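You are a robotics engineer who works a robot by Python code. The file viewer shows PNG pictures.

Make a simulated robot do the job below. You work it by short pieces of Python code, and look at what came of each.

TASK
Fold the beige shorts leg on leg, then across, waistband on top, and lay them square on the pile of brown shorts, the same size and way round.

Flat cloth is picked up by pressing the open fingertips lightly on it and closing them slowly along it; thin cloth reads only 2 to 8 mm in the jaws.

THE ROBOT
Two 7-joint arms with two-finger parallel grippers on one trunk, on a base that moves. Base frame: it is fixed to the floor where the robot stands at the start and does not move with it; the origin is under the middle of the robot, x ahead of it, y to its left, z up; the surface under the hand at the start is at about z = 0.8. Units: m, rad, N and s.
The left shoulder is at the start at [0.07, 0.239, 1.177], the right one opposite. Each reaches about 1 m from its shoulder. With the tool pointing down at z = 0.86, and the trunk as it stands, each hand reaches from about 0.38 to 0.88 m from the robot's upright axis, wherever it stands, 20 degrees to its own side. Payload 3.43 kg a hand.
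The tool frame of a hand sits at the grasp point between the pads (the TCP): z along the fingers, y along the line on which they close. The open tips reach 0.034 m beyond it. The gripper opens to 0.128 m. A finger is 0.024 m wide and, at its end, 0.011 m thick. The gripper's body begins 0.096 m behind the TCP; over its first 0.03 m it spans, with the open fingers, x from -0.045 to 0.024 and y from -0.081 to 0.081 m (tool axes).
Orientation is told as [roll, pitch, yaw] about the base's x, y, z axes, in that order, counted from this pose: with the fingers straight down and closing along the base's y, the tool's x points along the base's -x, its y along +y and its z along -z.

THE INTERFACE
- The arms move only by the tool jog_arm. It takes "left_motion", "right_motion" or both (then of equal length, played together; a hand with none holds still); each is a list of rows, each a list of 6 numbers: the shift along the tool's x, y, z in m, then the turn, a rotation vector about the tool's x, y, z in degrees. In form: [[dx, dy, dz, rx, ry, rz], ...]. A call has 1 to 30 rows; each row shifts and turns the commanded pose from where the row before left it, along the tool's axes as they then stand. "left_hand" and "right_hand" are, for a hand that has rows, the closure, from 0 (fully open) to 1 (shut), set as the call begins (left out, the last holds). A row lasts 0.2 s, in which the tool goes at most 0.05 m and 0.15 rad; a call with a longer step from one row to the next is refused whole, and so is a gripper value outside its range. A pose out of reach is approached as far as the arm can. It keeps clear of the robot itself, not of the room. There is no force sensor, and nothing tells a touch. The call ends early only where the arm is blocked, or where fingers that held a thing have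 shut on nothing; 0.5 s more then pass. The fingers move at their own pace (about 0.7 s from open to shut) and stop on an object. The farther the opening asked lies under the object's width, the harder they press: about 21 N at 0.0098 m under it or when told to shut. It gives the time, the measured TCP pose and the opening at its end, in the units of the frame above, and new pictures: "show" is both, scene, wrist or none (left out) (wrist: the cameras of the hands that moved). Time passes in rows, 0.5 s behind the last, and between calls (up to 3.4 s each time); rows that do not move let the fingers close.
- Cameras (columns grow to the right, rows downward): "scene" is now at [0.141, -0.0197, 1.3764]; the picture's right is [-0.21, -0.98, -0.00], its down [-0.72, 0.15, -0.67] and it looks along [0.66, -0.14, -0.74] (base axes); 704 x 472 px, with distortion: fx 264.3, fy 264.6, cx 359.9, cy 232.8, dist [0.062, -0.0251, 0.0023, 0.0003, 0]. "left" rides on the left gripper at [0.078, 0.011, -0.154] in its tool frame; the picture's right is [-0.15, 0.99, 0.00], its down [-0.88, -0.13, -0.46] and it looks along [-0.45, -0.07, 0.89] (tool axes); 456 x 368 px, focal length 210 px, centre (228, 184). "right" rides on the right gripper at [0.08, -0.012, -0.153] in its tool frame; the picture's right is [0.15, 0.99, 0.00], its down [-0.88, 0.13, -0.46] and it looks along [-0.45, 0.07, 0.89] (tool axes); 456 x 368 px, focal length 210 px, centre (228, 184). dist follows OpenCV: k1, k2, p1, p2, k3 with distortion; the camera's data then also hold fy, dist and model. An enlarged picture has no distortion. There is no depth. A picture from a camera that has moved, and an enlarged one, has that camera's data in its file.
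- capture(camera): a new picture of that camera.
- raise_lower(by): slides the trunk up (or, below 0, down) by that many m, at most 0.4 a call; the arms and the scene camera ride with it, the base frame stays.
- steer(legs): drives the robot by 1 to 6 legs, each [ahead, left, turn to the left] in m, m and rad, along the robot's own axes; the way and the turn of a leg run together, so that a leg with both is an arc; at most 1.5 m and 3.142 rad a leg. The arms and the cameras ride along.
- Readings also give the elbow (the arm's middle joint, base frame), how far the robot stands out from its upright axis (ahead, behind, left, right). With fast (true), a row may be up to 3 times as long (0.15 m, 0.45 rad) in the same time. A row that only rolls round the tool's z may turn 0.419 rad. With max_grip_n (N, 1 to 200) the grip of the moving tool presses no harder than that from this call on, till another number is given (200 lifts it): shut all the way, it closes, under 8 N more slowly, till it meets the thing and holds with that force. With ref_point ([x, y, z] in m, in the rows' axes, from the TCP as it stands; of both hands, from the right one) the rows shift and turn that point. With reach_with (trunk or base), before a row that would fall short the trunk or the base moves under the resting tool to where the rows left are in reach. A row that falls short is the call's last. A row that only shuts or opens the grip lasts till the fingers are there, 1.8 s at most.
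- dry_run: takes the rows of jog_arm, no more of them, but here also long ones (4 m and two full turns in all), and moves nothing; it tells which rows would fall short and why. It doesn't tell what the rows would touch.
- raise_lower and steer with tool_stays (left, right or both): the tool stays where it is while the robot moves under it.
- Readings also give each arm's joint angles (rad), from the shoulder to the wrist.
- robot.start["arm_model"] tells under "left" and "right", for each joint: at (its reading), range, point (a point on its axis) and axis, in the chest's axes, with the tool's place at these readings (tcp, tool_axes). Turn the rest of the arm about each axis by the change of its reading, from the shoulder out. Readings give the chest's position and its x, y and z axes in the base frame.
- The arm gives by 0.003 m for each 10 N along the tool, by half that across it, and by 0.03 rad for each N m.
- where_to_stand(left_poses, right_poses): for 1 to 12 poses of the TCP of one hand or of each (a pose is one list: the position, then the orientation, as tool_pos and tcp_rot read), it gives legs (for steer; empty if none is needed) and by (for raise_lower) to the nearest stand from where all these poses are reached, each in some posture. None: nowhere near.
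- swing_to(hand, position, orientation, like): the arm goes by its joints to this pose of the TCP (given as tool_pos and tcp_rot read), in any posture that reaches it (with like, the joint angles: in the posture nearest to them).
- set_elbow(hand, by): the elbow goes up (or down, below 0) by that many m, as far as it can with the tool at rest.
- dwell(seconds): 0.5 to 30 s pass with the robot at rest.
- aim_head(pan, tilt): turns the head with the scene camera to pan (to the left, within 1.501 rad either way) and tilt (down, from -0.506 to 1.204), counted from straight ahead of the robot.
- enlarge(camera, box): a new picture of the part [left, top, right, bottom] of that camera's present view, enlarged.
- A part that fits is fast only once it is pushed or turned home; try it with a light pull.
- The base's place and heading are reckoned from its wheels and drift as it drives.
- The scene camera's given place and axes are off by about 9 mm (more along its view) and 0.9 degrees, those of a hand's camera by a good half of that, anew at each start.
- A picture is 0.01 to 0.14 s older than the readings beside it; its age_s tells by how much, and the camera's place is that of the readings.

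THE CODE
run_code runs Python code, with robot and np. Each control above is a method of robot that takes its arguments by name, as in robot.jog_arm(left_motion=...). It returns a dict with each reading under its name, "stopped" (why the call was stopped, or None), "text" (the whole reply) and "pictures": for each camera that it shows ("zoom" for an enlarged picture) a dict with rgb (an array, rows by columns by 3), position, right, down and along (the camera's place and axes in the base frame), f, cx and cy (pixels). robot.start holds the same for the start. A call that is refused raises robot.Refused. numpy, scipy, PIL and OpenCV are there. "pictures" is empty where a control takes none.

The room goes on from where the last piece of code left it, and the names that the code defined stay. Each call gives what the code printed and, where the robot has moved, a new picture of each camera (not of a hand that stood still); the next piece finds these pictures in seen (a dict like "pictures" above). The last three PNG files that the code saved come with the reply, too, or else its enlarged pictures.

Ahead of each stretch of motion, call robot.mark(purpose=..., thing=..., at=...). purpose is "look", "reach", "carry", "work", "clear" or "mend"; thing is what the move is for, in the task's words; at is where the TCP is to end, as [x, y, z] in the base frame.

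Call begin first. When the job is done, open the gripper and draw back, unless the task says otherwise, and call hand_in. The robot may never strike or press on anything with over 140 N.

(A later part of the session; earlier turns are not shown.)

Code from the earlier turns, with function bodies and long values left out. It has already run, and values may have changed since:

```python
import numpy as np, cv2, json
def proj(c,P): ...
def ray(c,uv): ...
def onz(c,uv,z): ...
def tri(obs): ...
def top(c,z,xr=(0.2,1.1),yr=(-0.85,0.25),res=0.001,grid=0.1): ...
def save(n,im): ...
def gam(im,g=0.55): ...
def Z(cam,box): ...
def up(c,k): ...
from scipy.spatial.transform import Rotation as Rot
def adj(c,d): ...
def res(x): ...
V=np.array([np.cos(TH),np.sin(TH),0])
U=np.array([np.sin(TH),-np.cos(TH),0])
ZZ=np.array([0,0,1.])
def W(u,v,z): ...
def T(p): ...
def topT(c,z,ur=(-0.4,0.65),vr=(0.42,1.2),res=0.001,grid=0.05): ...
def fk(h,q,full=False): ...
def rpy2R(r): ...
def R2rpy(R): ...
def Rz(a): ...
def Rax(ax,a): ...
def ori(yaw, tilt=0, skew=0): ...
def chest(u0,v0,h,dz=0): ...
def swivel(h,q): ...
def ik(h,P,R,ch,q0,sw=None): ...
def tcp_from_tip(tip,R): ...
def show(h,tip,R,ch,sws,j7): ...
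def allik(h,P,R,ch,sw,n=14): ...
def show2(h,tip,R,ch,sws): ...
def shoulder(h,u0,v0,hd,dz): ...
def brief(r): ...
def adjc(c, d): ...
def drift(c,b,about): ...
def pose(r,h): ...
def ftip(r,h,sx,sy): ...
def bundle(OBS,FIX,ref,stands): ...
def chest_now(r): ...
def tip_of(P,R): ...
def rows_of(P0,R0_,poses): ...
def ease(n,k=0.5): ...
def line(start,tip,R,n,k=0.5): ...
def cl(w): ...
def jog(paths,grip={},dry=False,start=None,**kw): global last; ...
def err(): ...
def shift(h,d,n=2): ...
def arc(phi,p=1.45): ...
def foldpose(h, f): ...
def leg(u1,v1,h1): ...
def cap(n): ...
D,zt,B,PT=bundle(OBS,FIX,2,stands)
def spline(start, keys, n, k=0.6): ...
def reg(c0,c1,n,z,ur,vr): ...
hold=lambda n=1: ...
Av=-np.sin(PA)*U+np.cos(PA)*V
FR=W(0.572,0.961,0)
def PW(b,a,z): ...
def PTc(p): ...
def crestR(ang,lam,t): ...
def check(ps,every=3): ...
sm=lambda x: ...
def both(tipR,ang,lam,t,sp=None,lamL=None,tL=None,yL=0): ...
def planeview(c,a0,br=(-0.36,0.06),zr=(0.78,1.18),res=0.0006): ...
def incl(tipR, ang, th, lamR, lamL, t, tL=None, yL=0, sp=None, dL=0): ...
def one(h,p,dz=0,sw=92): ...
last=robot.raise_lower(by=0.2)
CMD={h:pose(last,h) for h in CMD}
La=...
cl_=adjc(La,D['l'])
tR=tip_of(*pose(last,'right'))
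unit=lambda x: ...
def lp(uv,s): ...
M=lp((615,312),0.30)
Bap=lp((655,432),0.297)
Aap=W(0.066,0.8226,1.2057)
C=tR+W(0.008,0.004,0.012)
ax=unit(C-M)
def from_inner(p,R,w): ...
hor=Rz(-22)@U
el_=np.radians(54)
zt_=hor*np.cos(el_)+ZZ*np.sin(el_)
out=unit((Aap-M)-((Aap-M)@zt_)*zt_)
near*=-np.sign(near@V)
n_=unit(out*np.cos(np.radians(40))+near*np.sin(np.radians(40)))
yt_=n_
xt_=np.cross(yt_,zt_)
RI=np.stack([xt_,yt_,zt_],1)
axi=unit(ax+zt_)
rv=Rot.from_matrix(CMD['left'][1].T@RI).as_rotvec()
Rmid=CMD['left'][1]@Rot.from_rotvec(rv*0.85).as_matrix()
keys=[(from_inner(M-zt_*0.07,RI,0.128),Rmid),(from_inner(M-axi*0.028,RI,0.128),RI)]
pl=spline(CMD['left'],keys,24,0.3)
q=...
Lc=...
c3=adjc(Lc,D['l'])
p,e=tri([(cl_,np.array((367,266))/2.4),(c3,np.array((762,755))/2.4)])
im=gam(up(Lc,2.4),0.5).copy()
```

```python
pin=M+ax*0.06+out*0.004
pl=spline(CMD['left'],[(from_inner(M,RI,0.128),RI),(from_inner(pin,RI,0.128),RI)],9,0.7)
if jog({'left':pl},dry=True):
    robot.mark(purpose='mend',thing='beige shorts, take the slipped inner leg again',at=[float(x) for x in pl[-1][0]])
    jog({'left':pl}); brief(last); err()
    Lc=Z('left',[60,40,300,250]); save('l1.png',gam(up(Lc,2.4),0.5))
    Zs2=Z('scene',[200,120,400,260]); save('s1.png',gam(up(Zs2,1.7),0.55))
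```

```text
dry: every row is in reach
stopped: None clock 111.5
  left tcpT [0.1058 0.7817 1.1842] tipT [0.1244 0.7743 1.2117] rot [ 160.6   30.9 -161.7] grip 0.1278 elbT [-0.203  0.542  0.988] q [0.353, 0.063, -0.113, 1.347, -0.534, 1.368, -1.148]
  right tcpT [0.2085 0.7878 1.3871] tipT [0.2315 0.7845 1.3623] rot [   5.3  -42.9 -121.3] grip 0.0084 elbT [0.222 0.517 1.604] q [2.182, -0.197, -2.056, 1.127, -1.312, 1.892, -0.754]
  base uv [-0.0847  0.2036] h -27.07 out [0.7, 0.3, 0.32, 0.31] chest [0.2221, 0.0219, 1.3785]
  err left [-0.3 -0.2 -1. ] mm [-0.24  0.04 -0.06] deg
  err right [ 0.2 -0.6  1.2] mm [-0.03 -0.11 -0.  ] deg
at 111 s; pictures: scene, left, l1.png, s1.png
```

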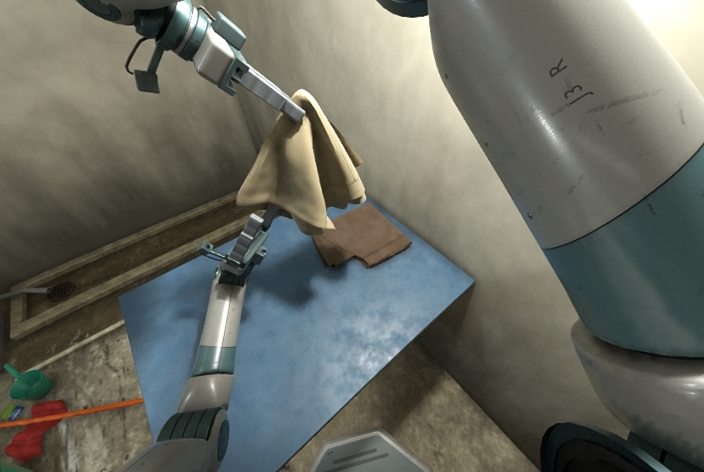

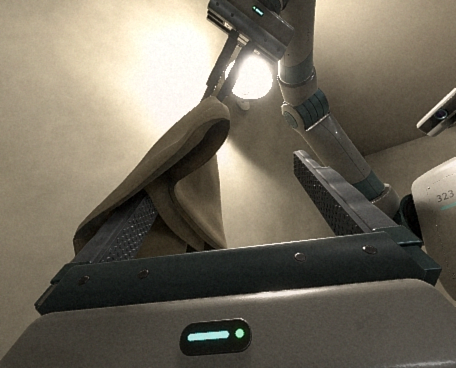

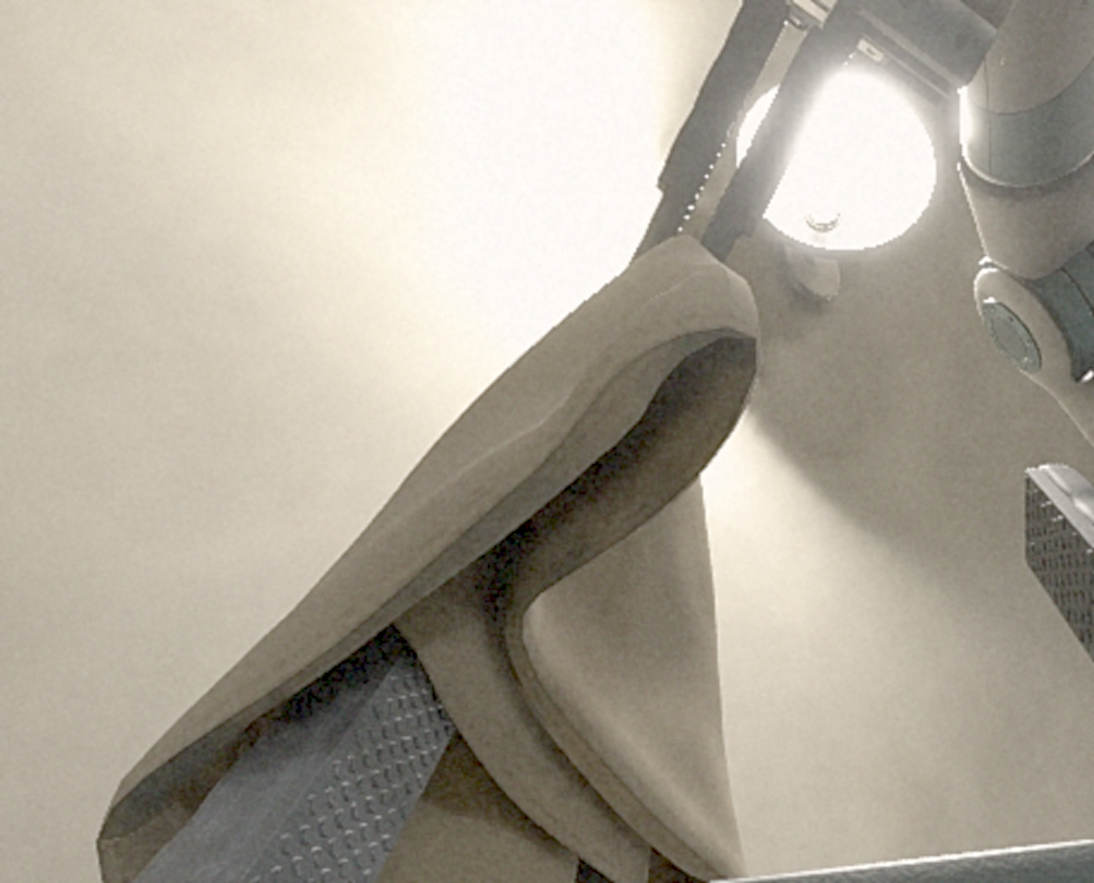

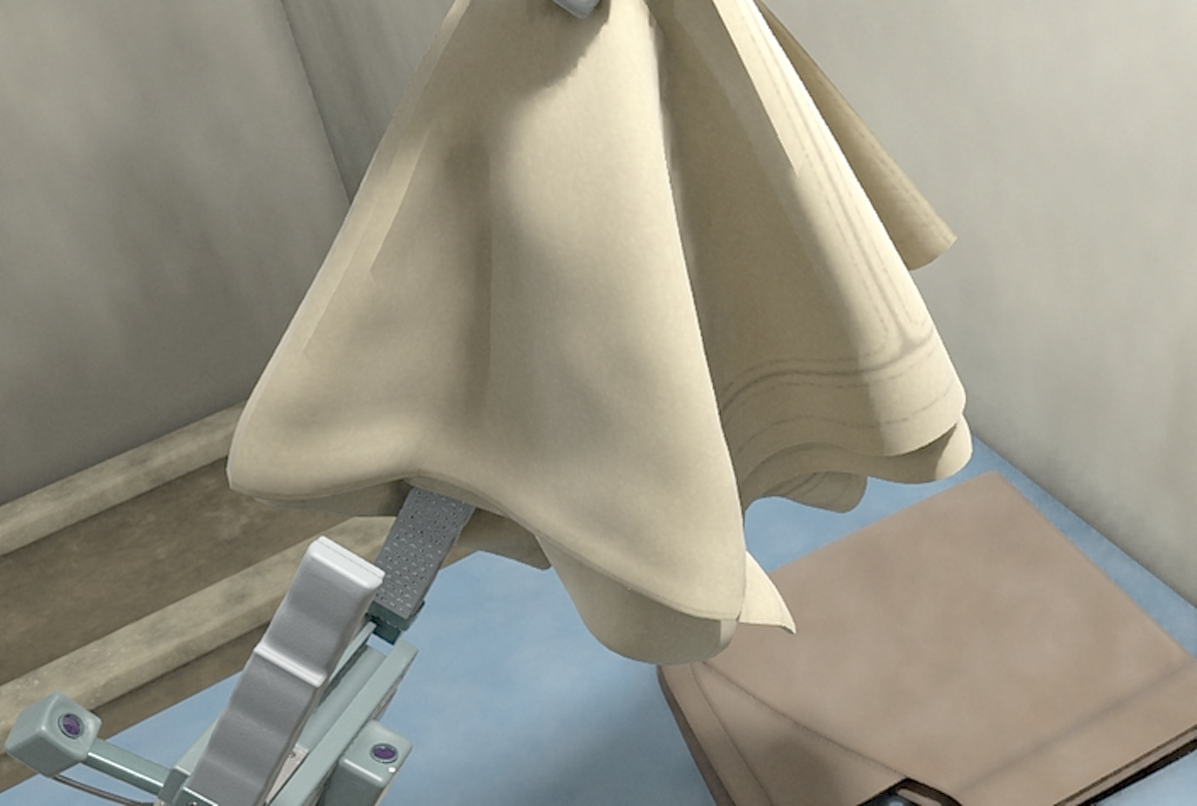

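```python
def hang(tipR,ang,th,roll,w,r=0.183,off=0.0,dth=0.0,dyaw=0.0,drop=0.014):
    bd=Rz(ang)@U; ad=Rz(ang)@V; t_=np.radians(th)
    d=-(np.cos(t_)*bd+np.sin(t_)*ZZ); perp=-np.sin(t_)*bd+np.cos(t_)*ZZ
    p=tipR+(0.033-drop)*perp+r*d+off*ad
    t2=np.radians(th+dth); b2=Rz(ang+dyaw)@U; a2=Rz(ang+dyaw)@V
    z=np.cos(t2)*b2+np.sin(t2)*ZZ; pp_=-np.sin(t2)*b2+np.cos(t2)*ZZ
    y=pp_*np.cos(np.radians(roll))-a2*np.sin(np.radians(roll)); R=np.stack([np.cross(y,z),y,z],1)
    return from_inner(p,R,w),R
tRc=tip_of(*CMD['right'])
keys=[hang(tRc,-13,63,42,0.128,off=0.022,dth=-10,dyaw=-7),hang(tRc,-13,50,42,0.128,off=0.004,dth=-3,dyaw=-2),hang(tRc,-13,30,42,0.128,off=0.0,dth=0)]
print('now',T(pin),[T(k[0]-k[1][:,1]*0.0695) for k in keys], np.degrees(Rot.from_matrix(RI.T@keys[0][1]).as_rotvec()))
pl=spline(CMD['left'],keys,18,0.6)
pr=[CMD['right']]*8+line(CMD['right'],tRc,crestR(-12,32,4),10,0.8)
q=np.array(last['left_joint angles'])
for p,r_ in list(zip(pl,pr))[::3]+[(pl[-1],pr[-1])]:
    q,e,el,sw=ik('left',*p,chest_now(last),q,135); print(np.round(q,2),round(e,4),'outer tip to right cam',np.linalg.norm(tip_of(*p)+p[1][:,1]*0.0695-(r_[0]+r_[1]@[0.09,-0.012,-0.16])).round(3))
if jog({'left':pl,'right':pr},dry=True):
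    robot.mark(purpose='mend',thing='beige shorts, take the slipped inner leg again',at=[float(x) for x in pl[-1][0]])
    jog({'left':pl,'right':pr}); brief(last); err()
    Lc=Z('left',[40,70,280,280]); save('l1.png',gam(up(Lc,2.4),0.5))
    Zs2=Z('scene',[170,80,400,270]); save('s1.png',gam(up(Zs2,1.9),0.55))
```

```text
now [0.1726 0.8209 1.1931] [array([0.1388, 0.829 , 1.2066]), array([0.1034, 0.8187, 1.2331]), array([0.0676, 0.8229, 1.286 ])] [  1.5595  -0.0469 -17.7454]
[ 0.51  0.39 -0.7   1.33  0.07  1.27 -1.58] 0.0 outer tip to right cam 0.224
[ 0.51  0.41 -0.67  1.33  0.06  1.27 -1.42] 0.0 outer tip to right cam 0.204
[ 0.48  0.45 -0.61  1.4   0.05  1.22 -1.2 ] 0.0 outer tip to right cam 0.178
[ 0.37  0.54 -0.48  1.64 -0.03  1.02 -1.14] 0.0 outer tip to right cam 0.16
[ 0.34  0.61 -0.36  1.79 -0.21  0.88 -0.93] 0.0 outer tip to right cam 0.145
[ 0.35  0.66 -0.28  1.88 -0.37  0.8  -0.71] 0.0 outer tip to right cam 0.135
[ 0.36  0.68 -0.25  1.91 -0.44  0.77 -0.62] 0.0 outer tip to right cam 0.13
dry: every row is in reach
stopped: None clock 116.6
  left tcpT [0.0033 0.7897 1.3129] tipT [0.032  0.7831 1.3298] rot [127.7  35.5 175.7] grip 0.1279 elbT [-0.408  0.611  1.052] q [0.33, 0.597, -0.148, 1.927, -0.595, 0.824, -0.482]
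  right tcpT [0.2137 0.7857 1.3926] tipT [0.2318 0.784  1.3639] rot [   4.9  -32.  -120. ] grip 0.0084 elbT [0.264 0.502 1.613] q [2.185, -0.089, -1.972, 1.176, -1.262, 1.817, -0.75]
  base uv [-0.0847  0.2036] h -27.07 out [0.7, 0.3, 0.56, 0.3] chest [0.2224, 0.0227, 1.3785]
  err left [ 0.  -0.3 -0.9] mm [0.09 0.13 0.07] deg
  err right [ 0.5 -1.1  2.8] mm [ 0.15 -0.16  0.13] deg
at 117 s; pictures: scene, right, left, l1.png, s1.png
```

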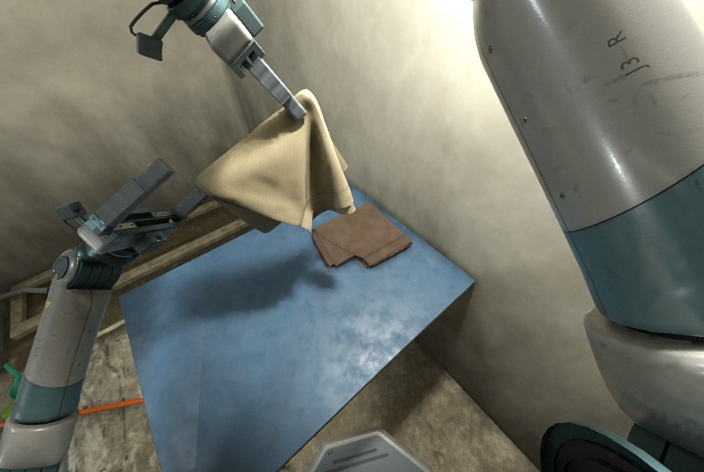

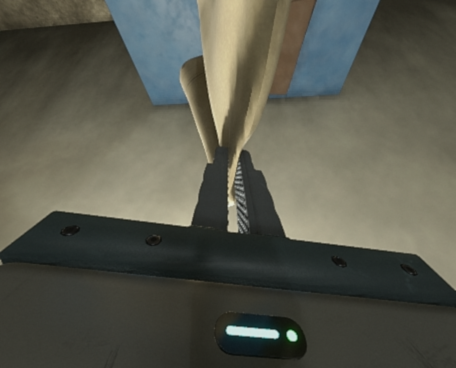

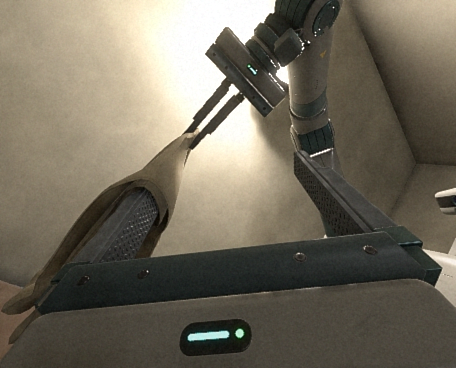

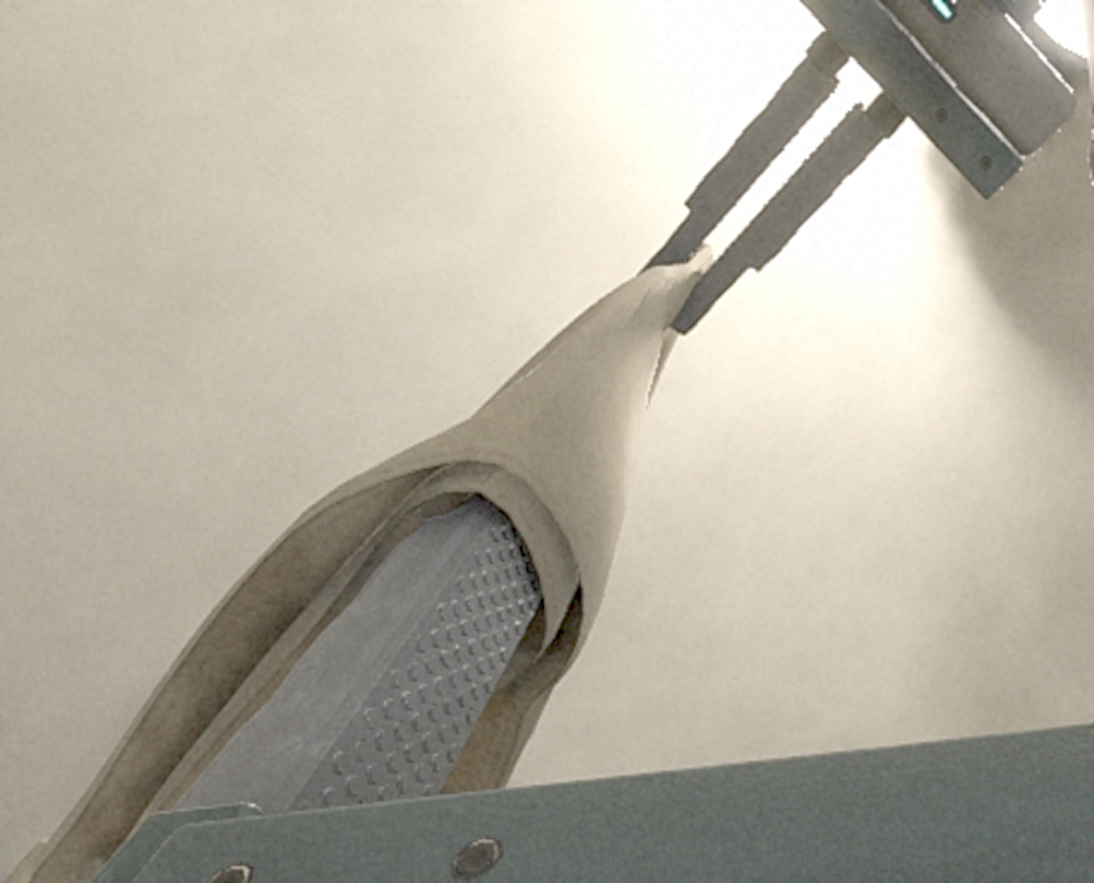

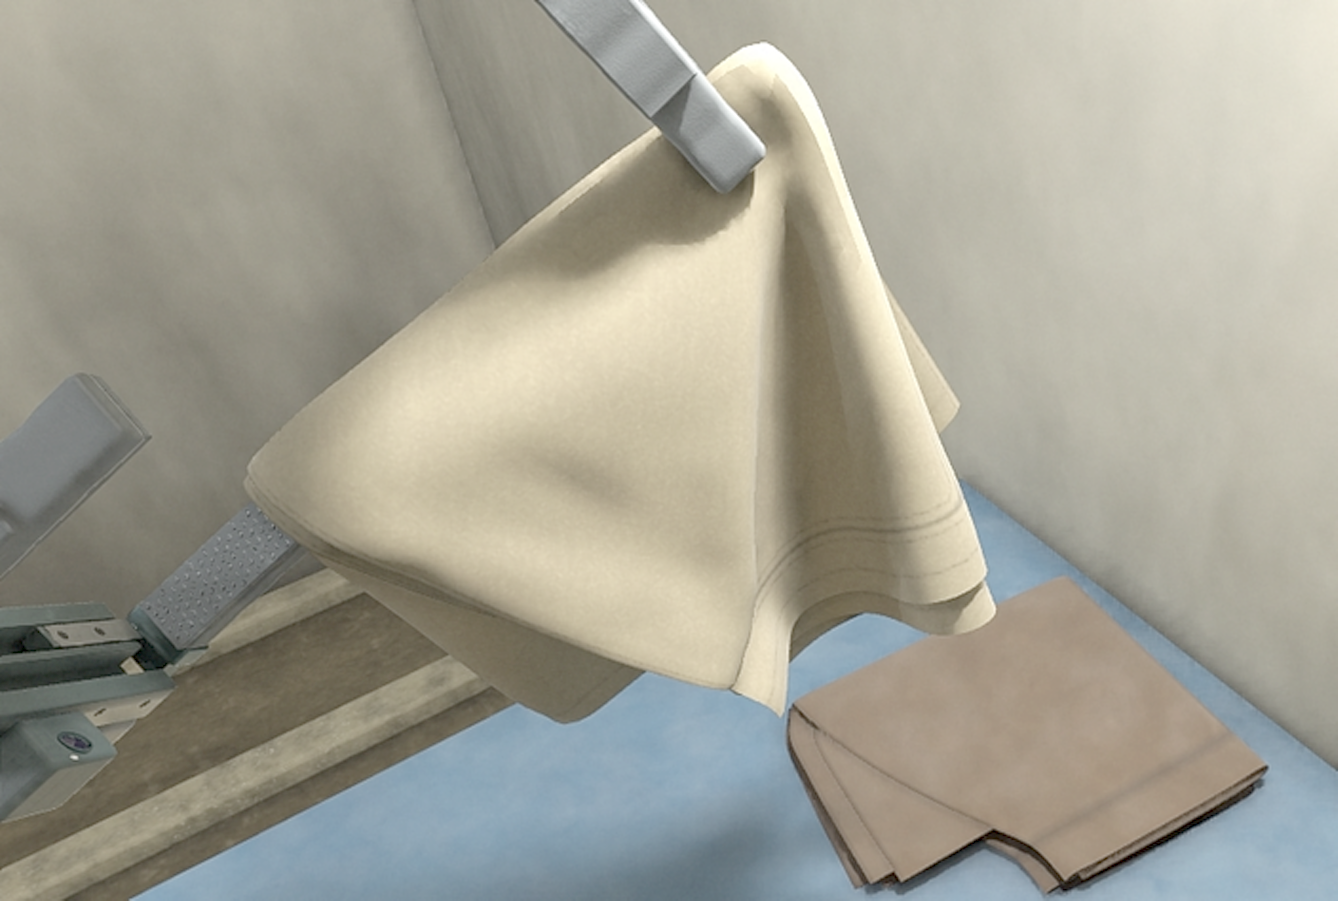

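```python
for th,w,lam in ((22,0.09,28),(14,0.056,24),(7,0.028,20)):
    k=hang(tRc,-13,th,42,w,r=0.181,dth=2)
    pl=line(CMD['left'],*k,3,0.3); pr=line(CMD['right'],tRc,crestR(-12,lam,4),3,0.3)
    jog({'left':pl,'right':pr},{'left':w}); print(last['stopped'],last['left_grip_width'])
brief(last); err()
Lc=Z('left',[110,70,350,280]); save('l1.png',gam(up(Lc,2.2),0.5))
Zs2=Z('scene',[150,70,380,260]); save('s1.png',gam(up(Zs2,1.9),0.55))
```

```text
None 0.0901
None 0.0563
None 0.0285
stopped: None clock 122.8
  left tcpT [0.0155 0.8212 1.3663] tipT [0.0482 0.8135 1.3715] rot [101.7  41.5 159.1] grip 0.0285 elbT [-0.459  0.699  1.178] q [0.677, 0.88, -0.391, 1.915, -0.756, 0.777, -0.141]
  right tcpT [0.2189 0.7843 1.396 ] tipT [0.2307 0.784  1.3641] rot [   4.1  -20.  -118.7] grip 0.0084 elbT [0.307 0.487 1.611] q [2.168, 0.021, -1.888, 1.21, -1.204, 1.744, -0.764]
  base uv [-0.0847  0.2035] h -27.07 out [0.71, 0.3, 0.65, 0.3] chest [0.2229, 0.0228, 1.3784]
  err left [-0.6 -0.3 -0.7] mm [ 0.14  0.24 -0.19] deg
  err right [-0.6 -1.1  3.1] mm [-0.13 -0.02  0.19] deg
at 125 s; pictures: scene, right, left, l1.png, s1.png
```

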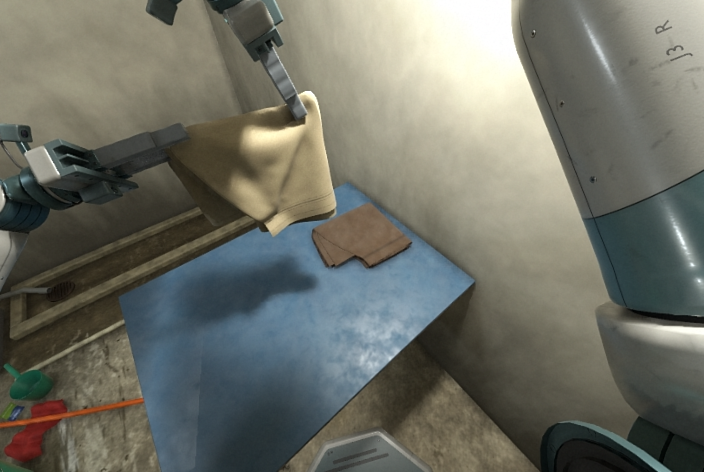

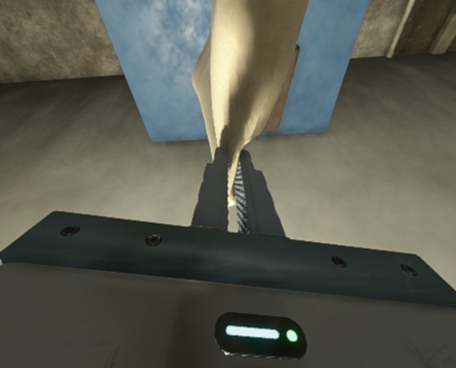

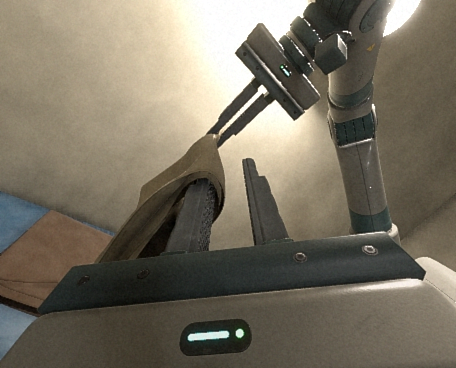

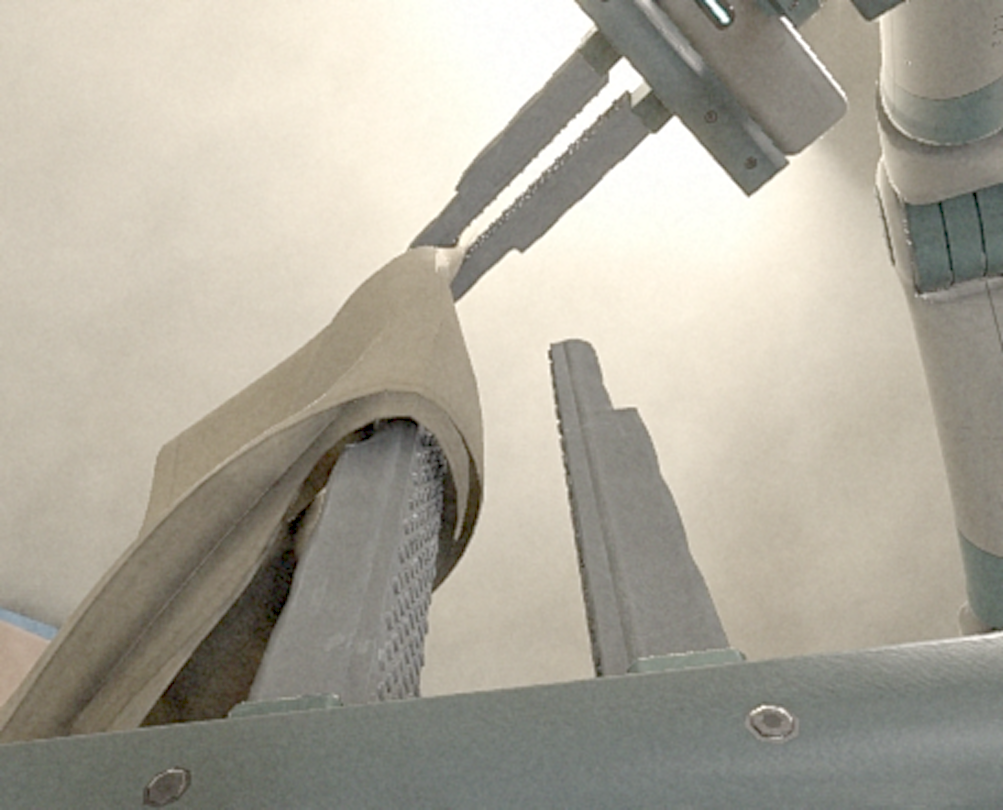

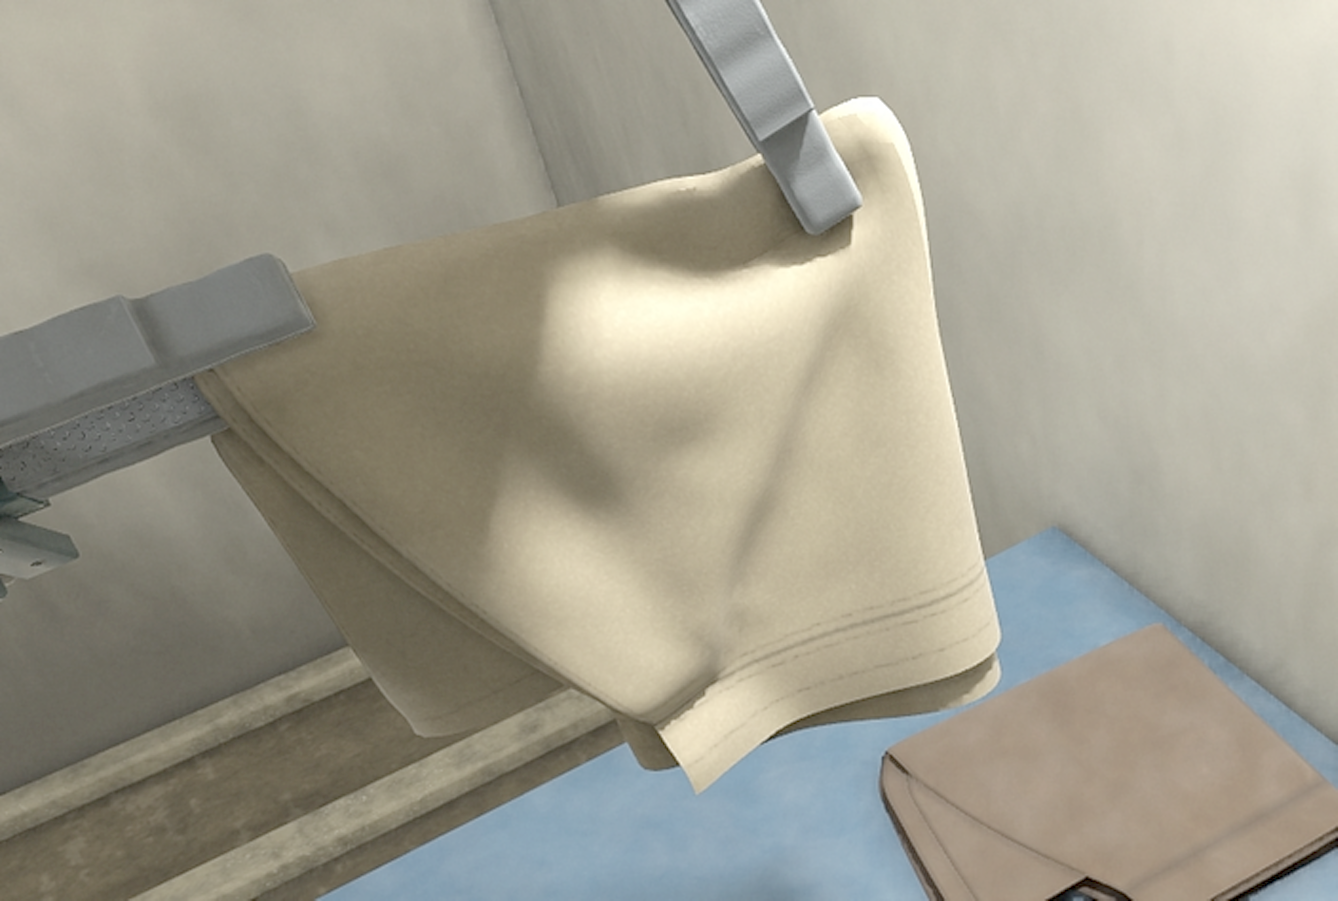

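```python
k=hang(tRc,-13,6,42,0.008,r=0.181,dth=1)
jog({'left':line(CMD['left'],*k,2,0.3)},{'left':0.0}); brief(last)
def planeview2(c,org,bd,off,br=(-0.32,0.12),zr=(-0.34,0.08),res=0.0006):
    ad=np.cross(ZZ,bd); bs=np.arange(br[0],br[1],res); zs=np.arange(zr[1],zr[0],-res); Zg,Bg=np.meshgrid(zs,bs,indexing='ij')
    P=org+Bg[...,None]*bd+off*ad+Zg[...,None]*ZZ; uv=proj(c,P).astype(np.float32)
    im=cv2.remap(c['rgb'],uv[...,0],uv[...,1],cv2.INTER_CUBIC).copy()
    for z in np.arange(-0.3,0.08,0.05): r=int((zr[1]-z)/res); cv2.line(im,(0,r),(im.shape[1],r),(200,200,200),1); cv2.putText(im,'%.2f'%z,(2,r-2),0,0.4,(255,255,0),1)
    for x in np.arange(-0.3,0.12,0.05): r=int((x-br[0])/res); cv2.line(im,(r,0),(r,im.shape[0]),(200,200,200),1); cv2.putText(im,'%.2f'%x,(r+2,12),0,0.4,(255,255,0),1)
    return im
Zs3=Z('scene',[140,70,380,260]); c4=adjc(Zs3,D['s']); tR=tip_of(*pose(last,'right'))
save('s1.png',gam(np.hstack([planeview2(c4,tR,Rz(-13)@U,-0.025),planeview2(c4,tR,Rz(-13)@U,0.015)]),0.65))
Lc=Z('left',[110,90,350,284]); save('l1.png',gam(up(Lc,2.0),0.5))
Rc_=Z('right',[130,0,350,178]); save('r1.png',gam(up(Rc_,2.0),0.6))
```

```text
stopped: None clock 127.1
  left tcpT [0.0192 0.8266 1.3637] tipT [0.0521 0.8189 1.3678] rot [ 99.3  41.5 157.5] grip 0.0043 elbT [-0.458  0.703  1.185] q [0.709, 0.887, -0.419, 1.897, -0.775, 0.791, -0.122]
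  right tcpT [0.2197 0.7844 1.3957] tipT [0.2315 0.7842 1.3638] rot [   4.2  -20.  -118.7] grip 0.0084 elbT [0.308 0.487 1.611] q [2.168, 0.023, -1.888, 1.211, -1.204, 1.742, -0.766]
  base uv [-0.0847  0.2036] h -27.07 out [0.71, 0.3, 0.65, 0.3] chest [0.223, 0.0225, 1.3785]
at 129 s; pictures: scene, left, s1.png, l1.png, r1.png
```

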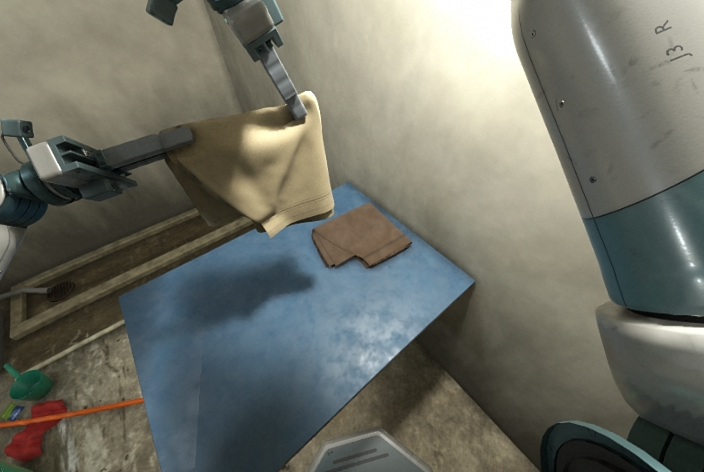

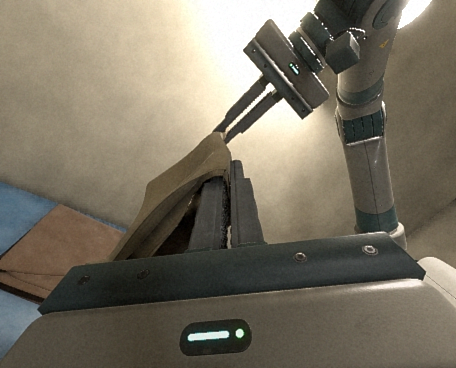

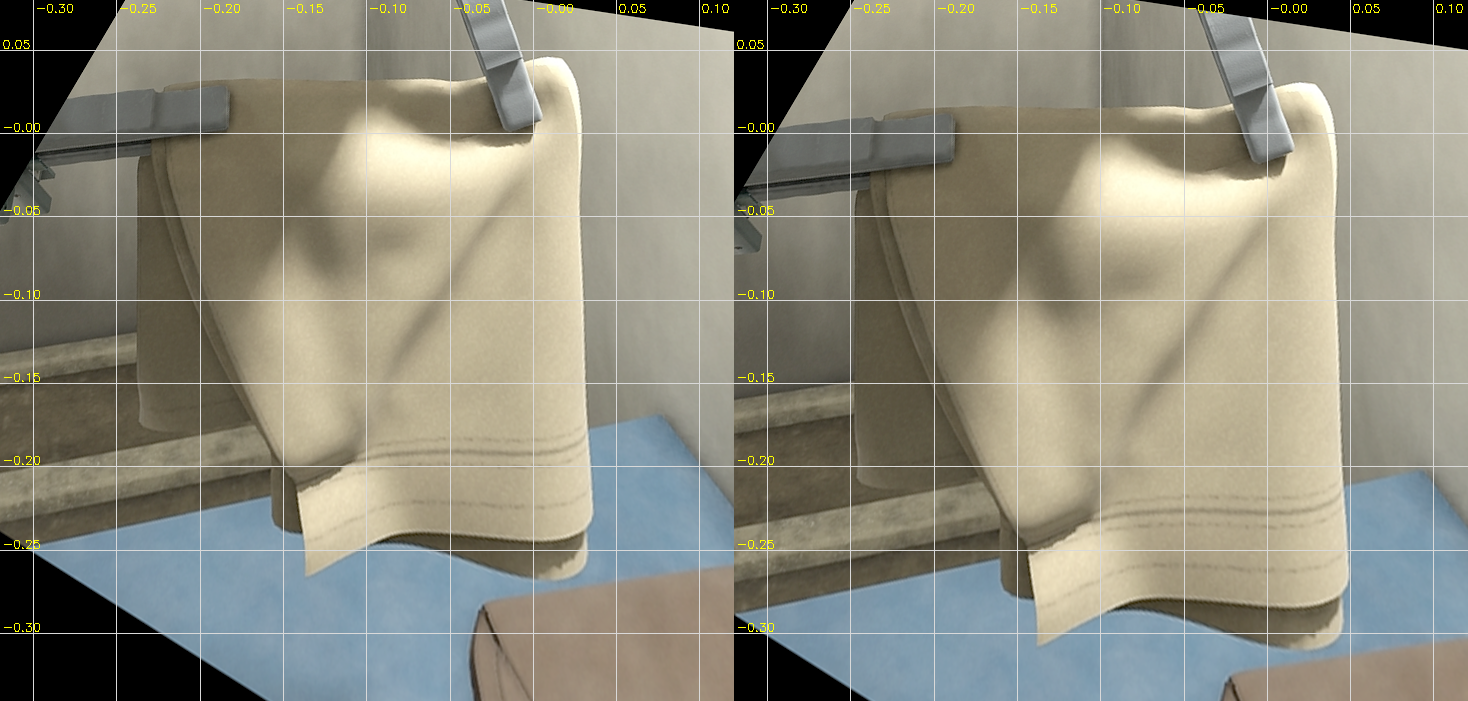

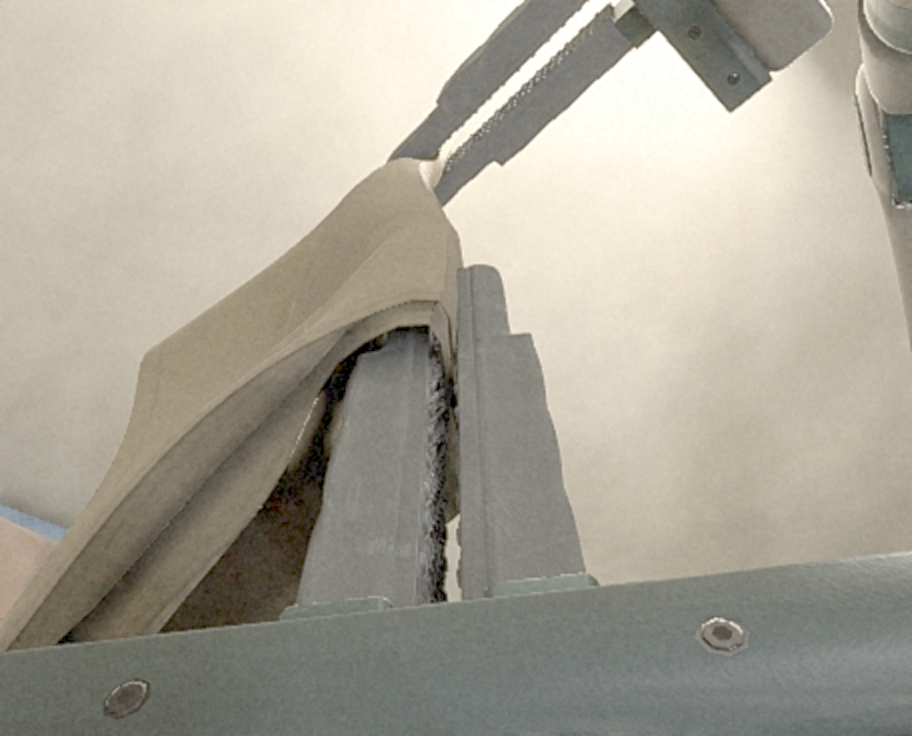

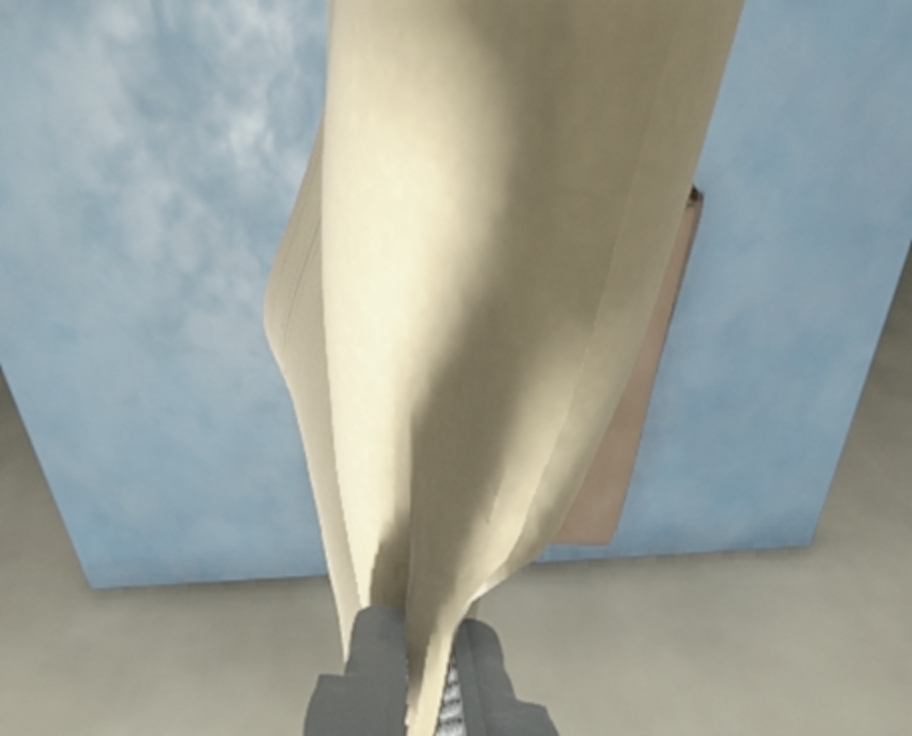

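```python
WL=0.005
def leftpose(pin,eps,roll,yaw):
    b2=Rz(-5.5+yaw)@U; a2=Rz(-5.5+yaw)@V; t2=np.radians(-eps)
    z=np.cos(t2)*b2+np.sin(t2)*ZZ; pp_=-np.sin(t2)*b2+np.cos(t2)*ZZ
    y=pp_*np.cos(np.radians(roll))-a2*np.sin(np.radians(roll)); R=np.stack([np.cross(y,z),y,z],1)
    return from_inner(pin,R,WL),R
def gap(p):
    K=tip_of(*p['right'])-0.026*p['right'][1][:,2]; return np.linalg.norm(tip_of(*p['left'])-K)
print('gap now',gap(CMD))
G0=gap(CMD)
def lay(a,z,lam,t,eps,roll,yaw,aL,zL,b=-0.043,dz=0):
    R=crestR(-5.5,lam,t); tipR=PW(b,a,z+dz); bl=b-0.182
    for _ in range(4):
        tl,RL_=leftpose(PW(bl,aL,zL+dz),eps,roll,yaw); p={'right':(tcp_from_tip(tipR,R),R),'left':(tcp_from_tip(tl,RL_),RL_)}
        bl+=gap(p)-G0
    return p
K=[(-0.282,1.098,21,-17,4,15,6,-0.277,1.112),(-0.268,1.065,21,-17,6,10,6,-0.262,1.079),(-0.225,1.0,22,-14,9,0,7,-0.217,1.013),(-0.155,0.925,22,-5,12,-15,8,-0.140,0.935),(-0.09,0.868,23,6,15,-30,9,-0.060,0.872),(-0.05,0.853,24,13,15,-38,10,-0.012,0.853)]
def check2(ps,dz,swl=125):
    cp,cR=chest_now(last); q={h:np.array(last[h+'_joint angles']) for h in CMD}
    for p in ps:
        s=str(np.round(PTc(tip_of(*p['left'])),3))
        for h,sw in (('right',80),('left',swl)):
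            q[h],e,el,sw=ik(h,*p[h],(cp+dz*ZZ,cR),q[h],sw); pts=fk(h,q[h],True)[2]
            s+=' %s e%.3f d%.3f sw%.0f elb%s j567 %s |'%(h[0],e,np.linalg.norm(pts[5]-pts[1]),sw,np.round(el,2),np.round(q[h][4:],2))
        print(s)
check2([lay(*k) for k in K],-0.25)
def blend(p0,p1,n,k=0.9): return {h:line(p0[h],tip_of(*p1[h]),p1[h][1],n,k) for h in p0}
tgt=lay(*K[0],dz=0.25); pp=blend(CMD,tgt,16)
print([round(gap({h:pp[h][i] for h in pp}),4) for i in range(0,16,3)])
jog(pp,dry=True)
```

```text
gap now 0.17491806243647318
[-0.227 -0.279  1.12 ] r e0.000 d0.691 sw71 elb[0.44 0.43 1.3 ] j567 [-1.43  2.01 -1.43] | l e0.000 d0.454 sw125 elb[-0.23  0.77  0.96] j567 [-2.34  0.73  1.76] |
[-0.227 -0.263  1.087] r e0.000 d0.694 sw75 elb[0.45 0.45 1.27] j567 [-1.51  2.01 -1.42] | l e0.000 d0.467 sw125 elb[-0.24  0.77  0.95] j567 [-2.29  0.7   1.76] |
[-0.228 -0.217  1.021] r e0.000 d0.708 sw80 elb[0.44 0.47 1.22] j567 [-1.67  1.94 -1.42] | l e0.000 d0.506 sw125 elb[-0.25  0.75  0.92] j567 [-2.18  0.63  1.73] |
[-0.227 -0.138  0.943] r e0.000 d0.730 sw80 elb[0.41 0.5  1.18] j567 [-1.75  1.7  -1.42] | l e0.000 d0.582 sw125 elb[-0.25  0.75  0.91] j567 [-1.87  0.54  1.57] |
[-0.224 -0.056  0.879] r e0.000 d0.745 sw80 elb[0.39 0.52 1.14] j567 [-1.83  1.45 -1.39] | l e0.000 d0.663 sw125 elb[-0.21  0.75  0.92] j567 [-1.49  0.55  1.34] |
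[-0.221 -0.007  0.859] r e0.000 d0.755 sw80 elb[0.37 0.54 1.12] j567 [-1.87  1.3  -1.38] | l e0.000 d0.708 sw125 elb[-0.18  0.75  0.93] j567 [-1.24  0.58  1.18] |
[np.float64(0.1749), np.float64(0.1747), np.float64(0.1745), np.float64(0.1746), np.float64(0.1748), np.float64(0.1749)]
dry: every row is in reach
at 129 s; pictures: scene
```

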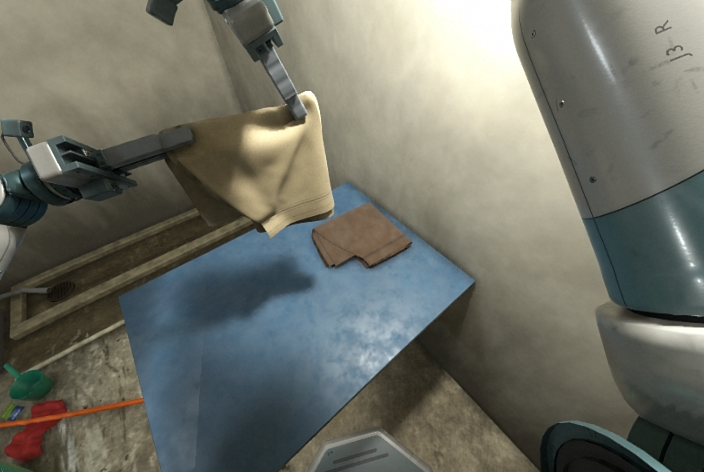

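```python
tgt=lay(*K[0],dz=0.205); pp=blend(CMD,tgt,16)
if jog(pp,dry=True):
    robot.mark(purpose='carry',thing='folded beige shorts, to the pile of brown shorts',at=[float(x) for x in tgt['right'][0]-ZZ*0.2])
    jog(pp); brief(last); err()
    if last['stopped'] is None and last['left_elbow'][2]-0.2>0.92:
        last=robot.raise_lower(by=-0.2); brief(last); CMD={h:pose(last,h) for h in CMD}
    Zs3=Z('scene',[240,70,480,260]); c4=adjc(Zs3,D['s'])
    save('s1.png',gam(up(Zs3,1.8),0.6)); save('s2.png',gam(planeview(c4,-0.305),0.65))
```

```text
dry: every row is in reach
stopped: None clock 132.8
  left tcpT [0.2872 0.7026 1.3258] tipT [0.3211 0.7028 1.3232] rot [ 85.5  15.  163.7] grip 0.0043 elbT [-0.237  0.75   1.173] q [0.988, 0.41, -0.911, 2.084, -2.379, 0.709, 1.7]
  right tcpT [0.4934 0.6937 1.3365] tipT [0.5047 0.6833 1.3062] rot [ -18.1  -20.1 -104.4] grip 0.0084 elbT [0.447 0.423 1.559] q [2.066, 0.379, -2.065, 1.176, -1.325, 1.868, -1.374]
  base uv [-0.0847  0.2036] h -27.07 out [0.79, 0.3, 0.47, 0.46] chest [0.2214, 0.0199, 1.3779]
  err left [ 2.  -2.2 -1.5] mm [ 0.05  0.36 -0.14] deg
  err right [ 2.5 -1.1  3.2] mm [ 0.03 -0.07  0.21] deg
stopped: None clock 136.4
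  left tcpT [0.2873 0.7026 1.127 ] tipT [0.3212 0.7028 1.1244] rot [ 85.5  15.  163.7] grip 0.0043 elbT [-0.236  0.751  0.976] q [0.995, 0.412, -0.918, 2.08, -2.377, 0.702, 1.705]
  right tcpT [0.4931 0.6934 1.1375] tipT [0.5045 0.6831 1.1072] rot [ -18.1  -20.2 -104.4] grip 0.0084 elbT [0.446 0.424 1.36 ] q [2.068, 0.377, -2.068, 1.173, -1.323, 1.866, -1.377]
  base uv [-0.0847  0.2036] h -27.07 out [0.78, 0.3, 0.47, 0.46] chest [0.2208, 0.0208, 1.1781]
at 137 s; pictures: scene, right, left, s1.png, s2.png
```

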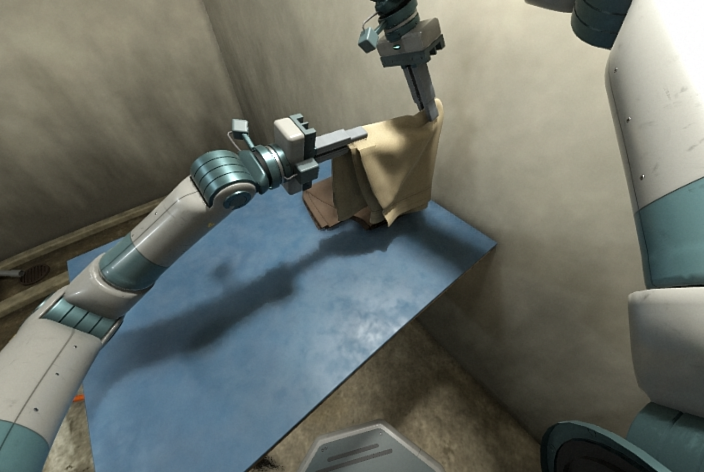

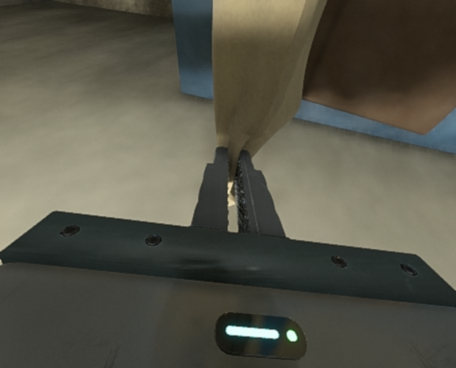

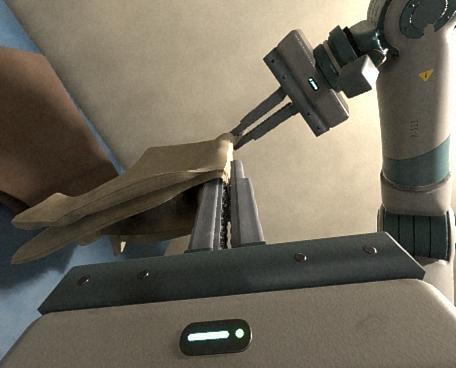

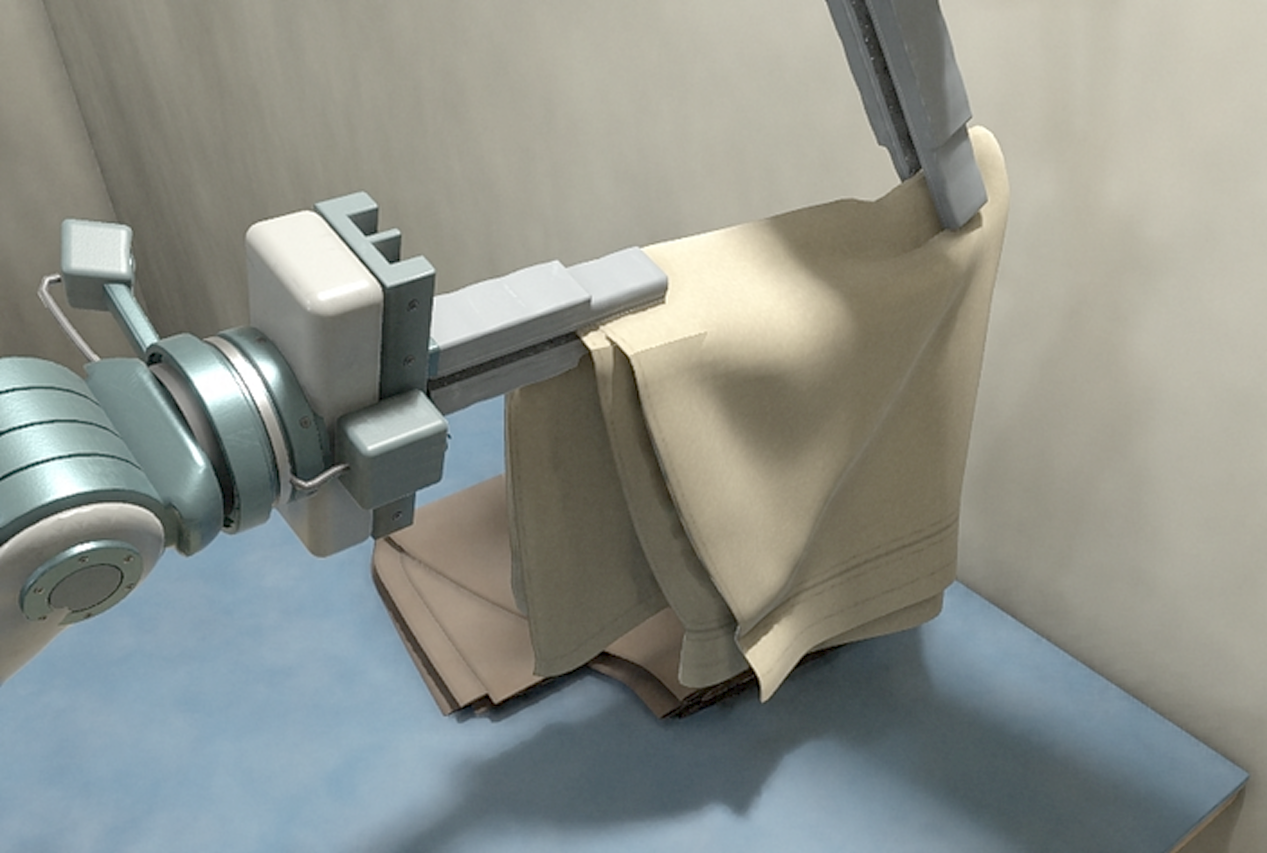

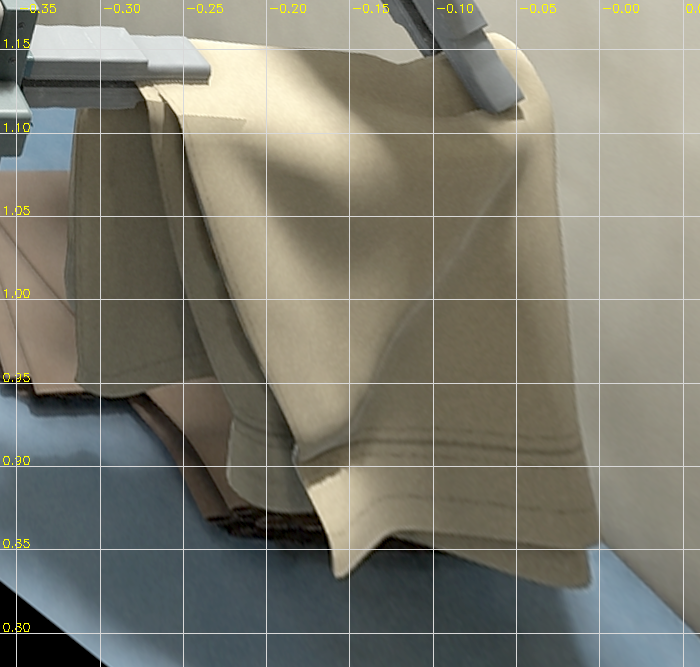

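```python
Ld=Z('left',[0,120,240,314]); save('l1.png',gam(up(Ld,2.6),0.5))
c5=adjc(Ld,D['l']); im=gam(up(Ld,2.6),0.5).copy()
for n,uv in dict(Bhem=(538,677),Ahem=(522,613),Awaist=(765,702),Bwaist=(683,682),cenO=(956,581),cenI=(941,615)).items():
    d=ray(c4,np.array(uv)/1.8); o=c4['position']
    for a0 in np.arange(-0.36,-0.22,0.02):
        s=(a0-(o-FR)@Av)/(d@Av); p=o+s*d; x,y=proj(c5,p)*2.6
        cv2.circle(im,(int(x),int(y)),3,(255,0,0),-1); cv2.putText(im,'%s%d'%(n[:2] if n[0]!='c' else n[3],round(-a0*100)),(int(x)+4,int(y)),0,0.4,(255,255,0),1)
    print(n,[np.round(PTc(o+(a0-(o-FR)@Av)/(d@Av)*d),3) for a0 in (-0.32,-0.30,-0.28)])
save('l1.png',im)
```

```text
Bhem [array([-0.32 , -0.32 ,  0.965]), array([-0.31 , -0.3  ,  0.942]), array([-0.3  , -0.28 ,  0.919])]
Ahem [array([-0.325, -0.32 ,  1.011]), array([-0.315, -0.3  ,  0.99 ]), array([-0.305, -0.28 ,  0.969])]
Awaist [array([-0.169, -0.32 ,  0.854]), array([-0.151, -0.3  ,  0.825]), array([-0.133, -0.28 ,  0.795])]
Bwaist [array([-0.231, -0.32 ,  0.908]), array([-0.217, -0.3  ,  0.882]), array([-0.202, -0.28 ,  0.856])]
cenO [array([-0.017, -0.32 ,  0.874]), array([ 0.01 , -0.3  ,  0.845]), array([ 0.036, -0.28 ,  0.817])]
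cenI [array([-0.023, -0.32 ,  0.847]), array([ 0.003, -0.3  ,  0.818]), array([ 0.029, -0.28 ,  0.788])]
at 137 s; pictures: l1.png
```

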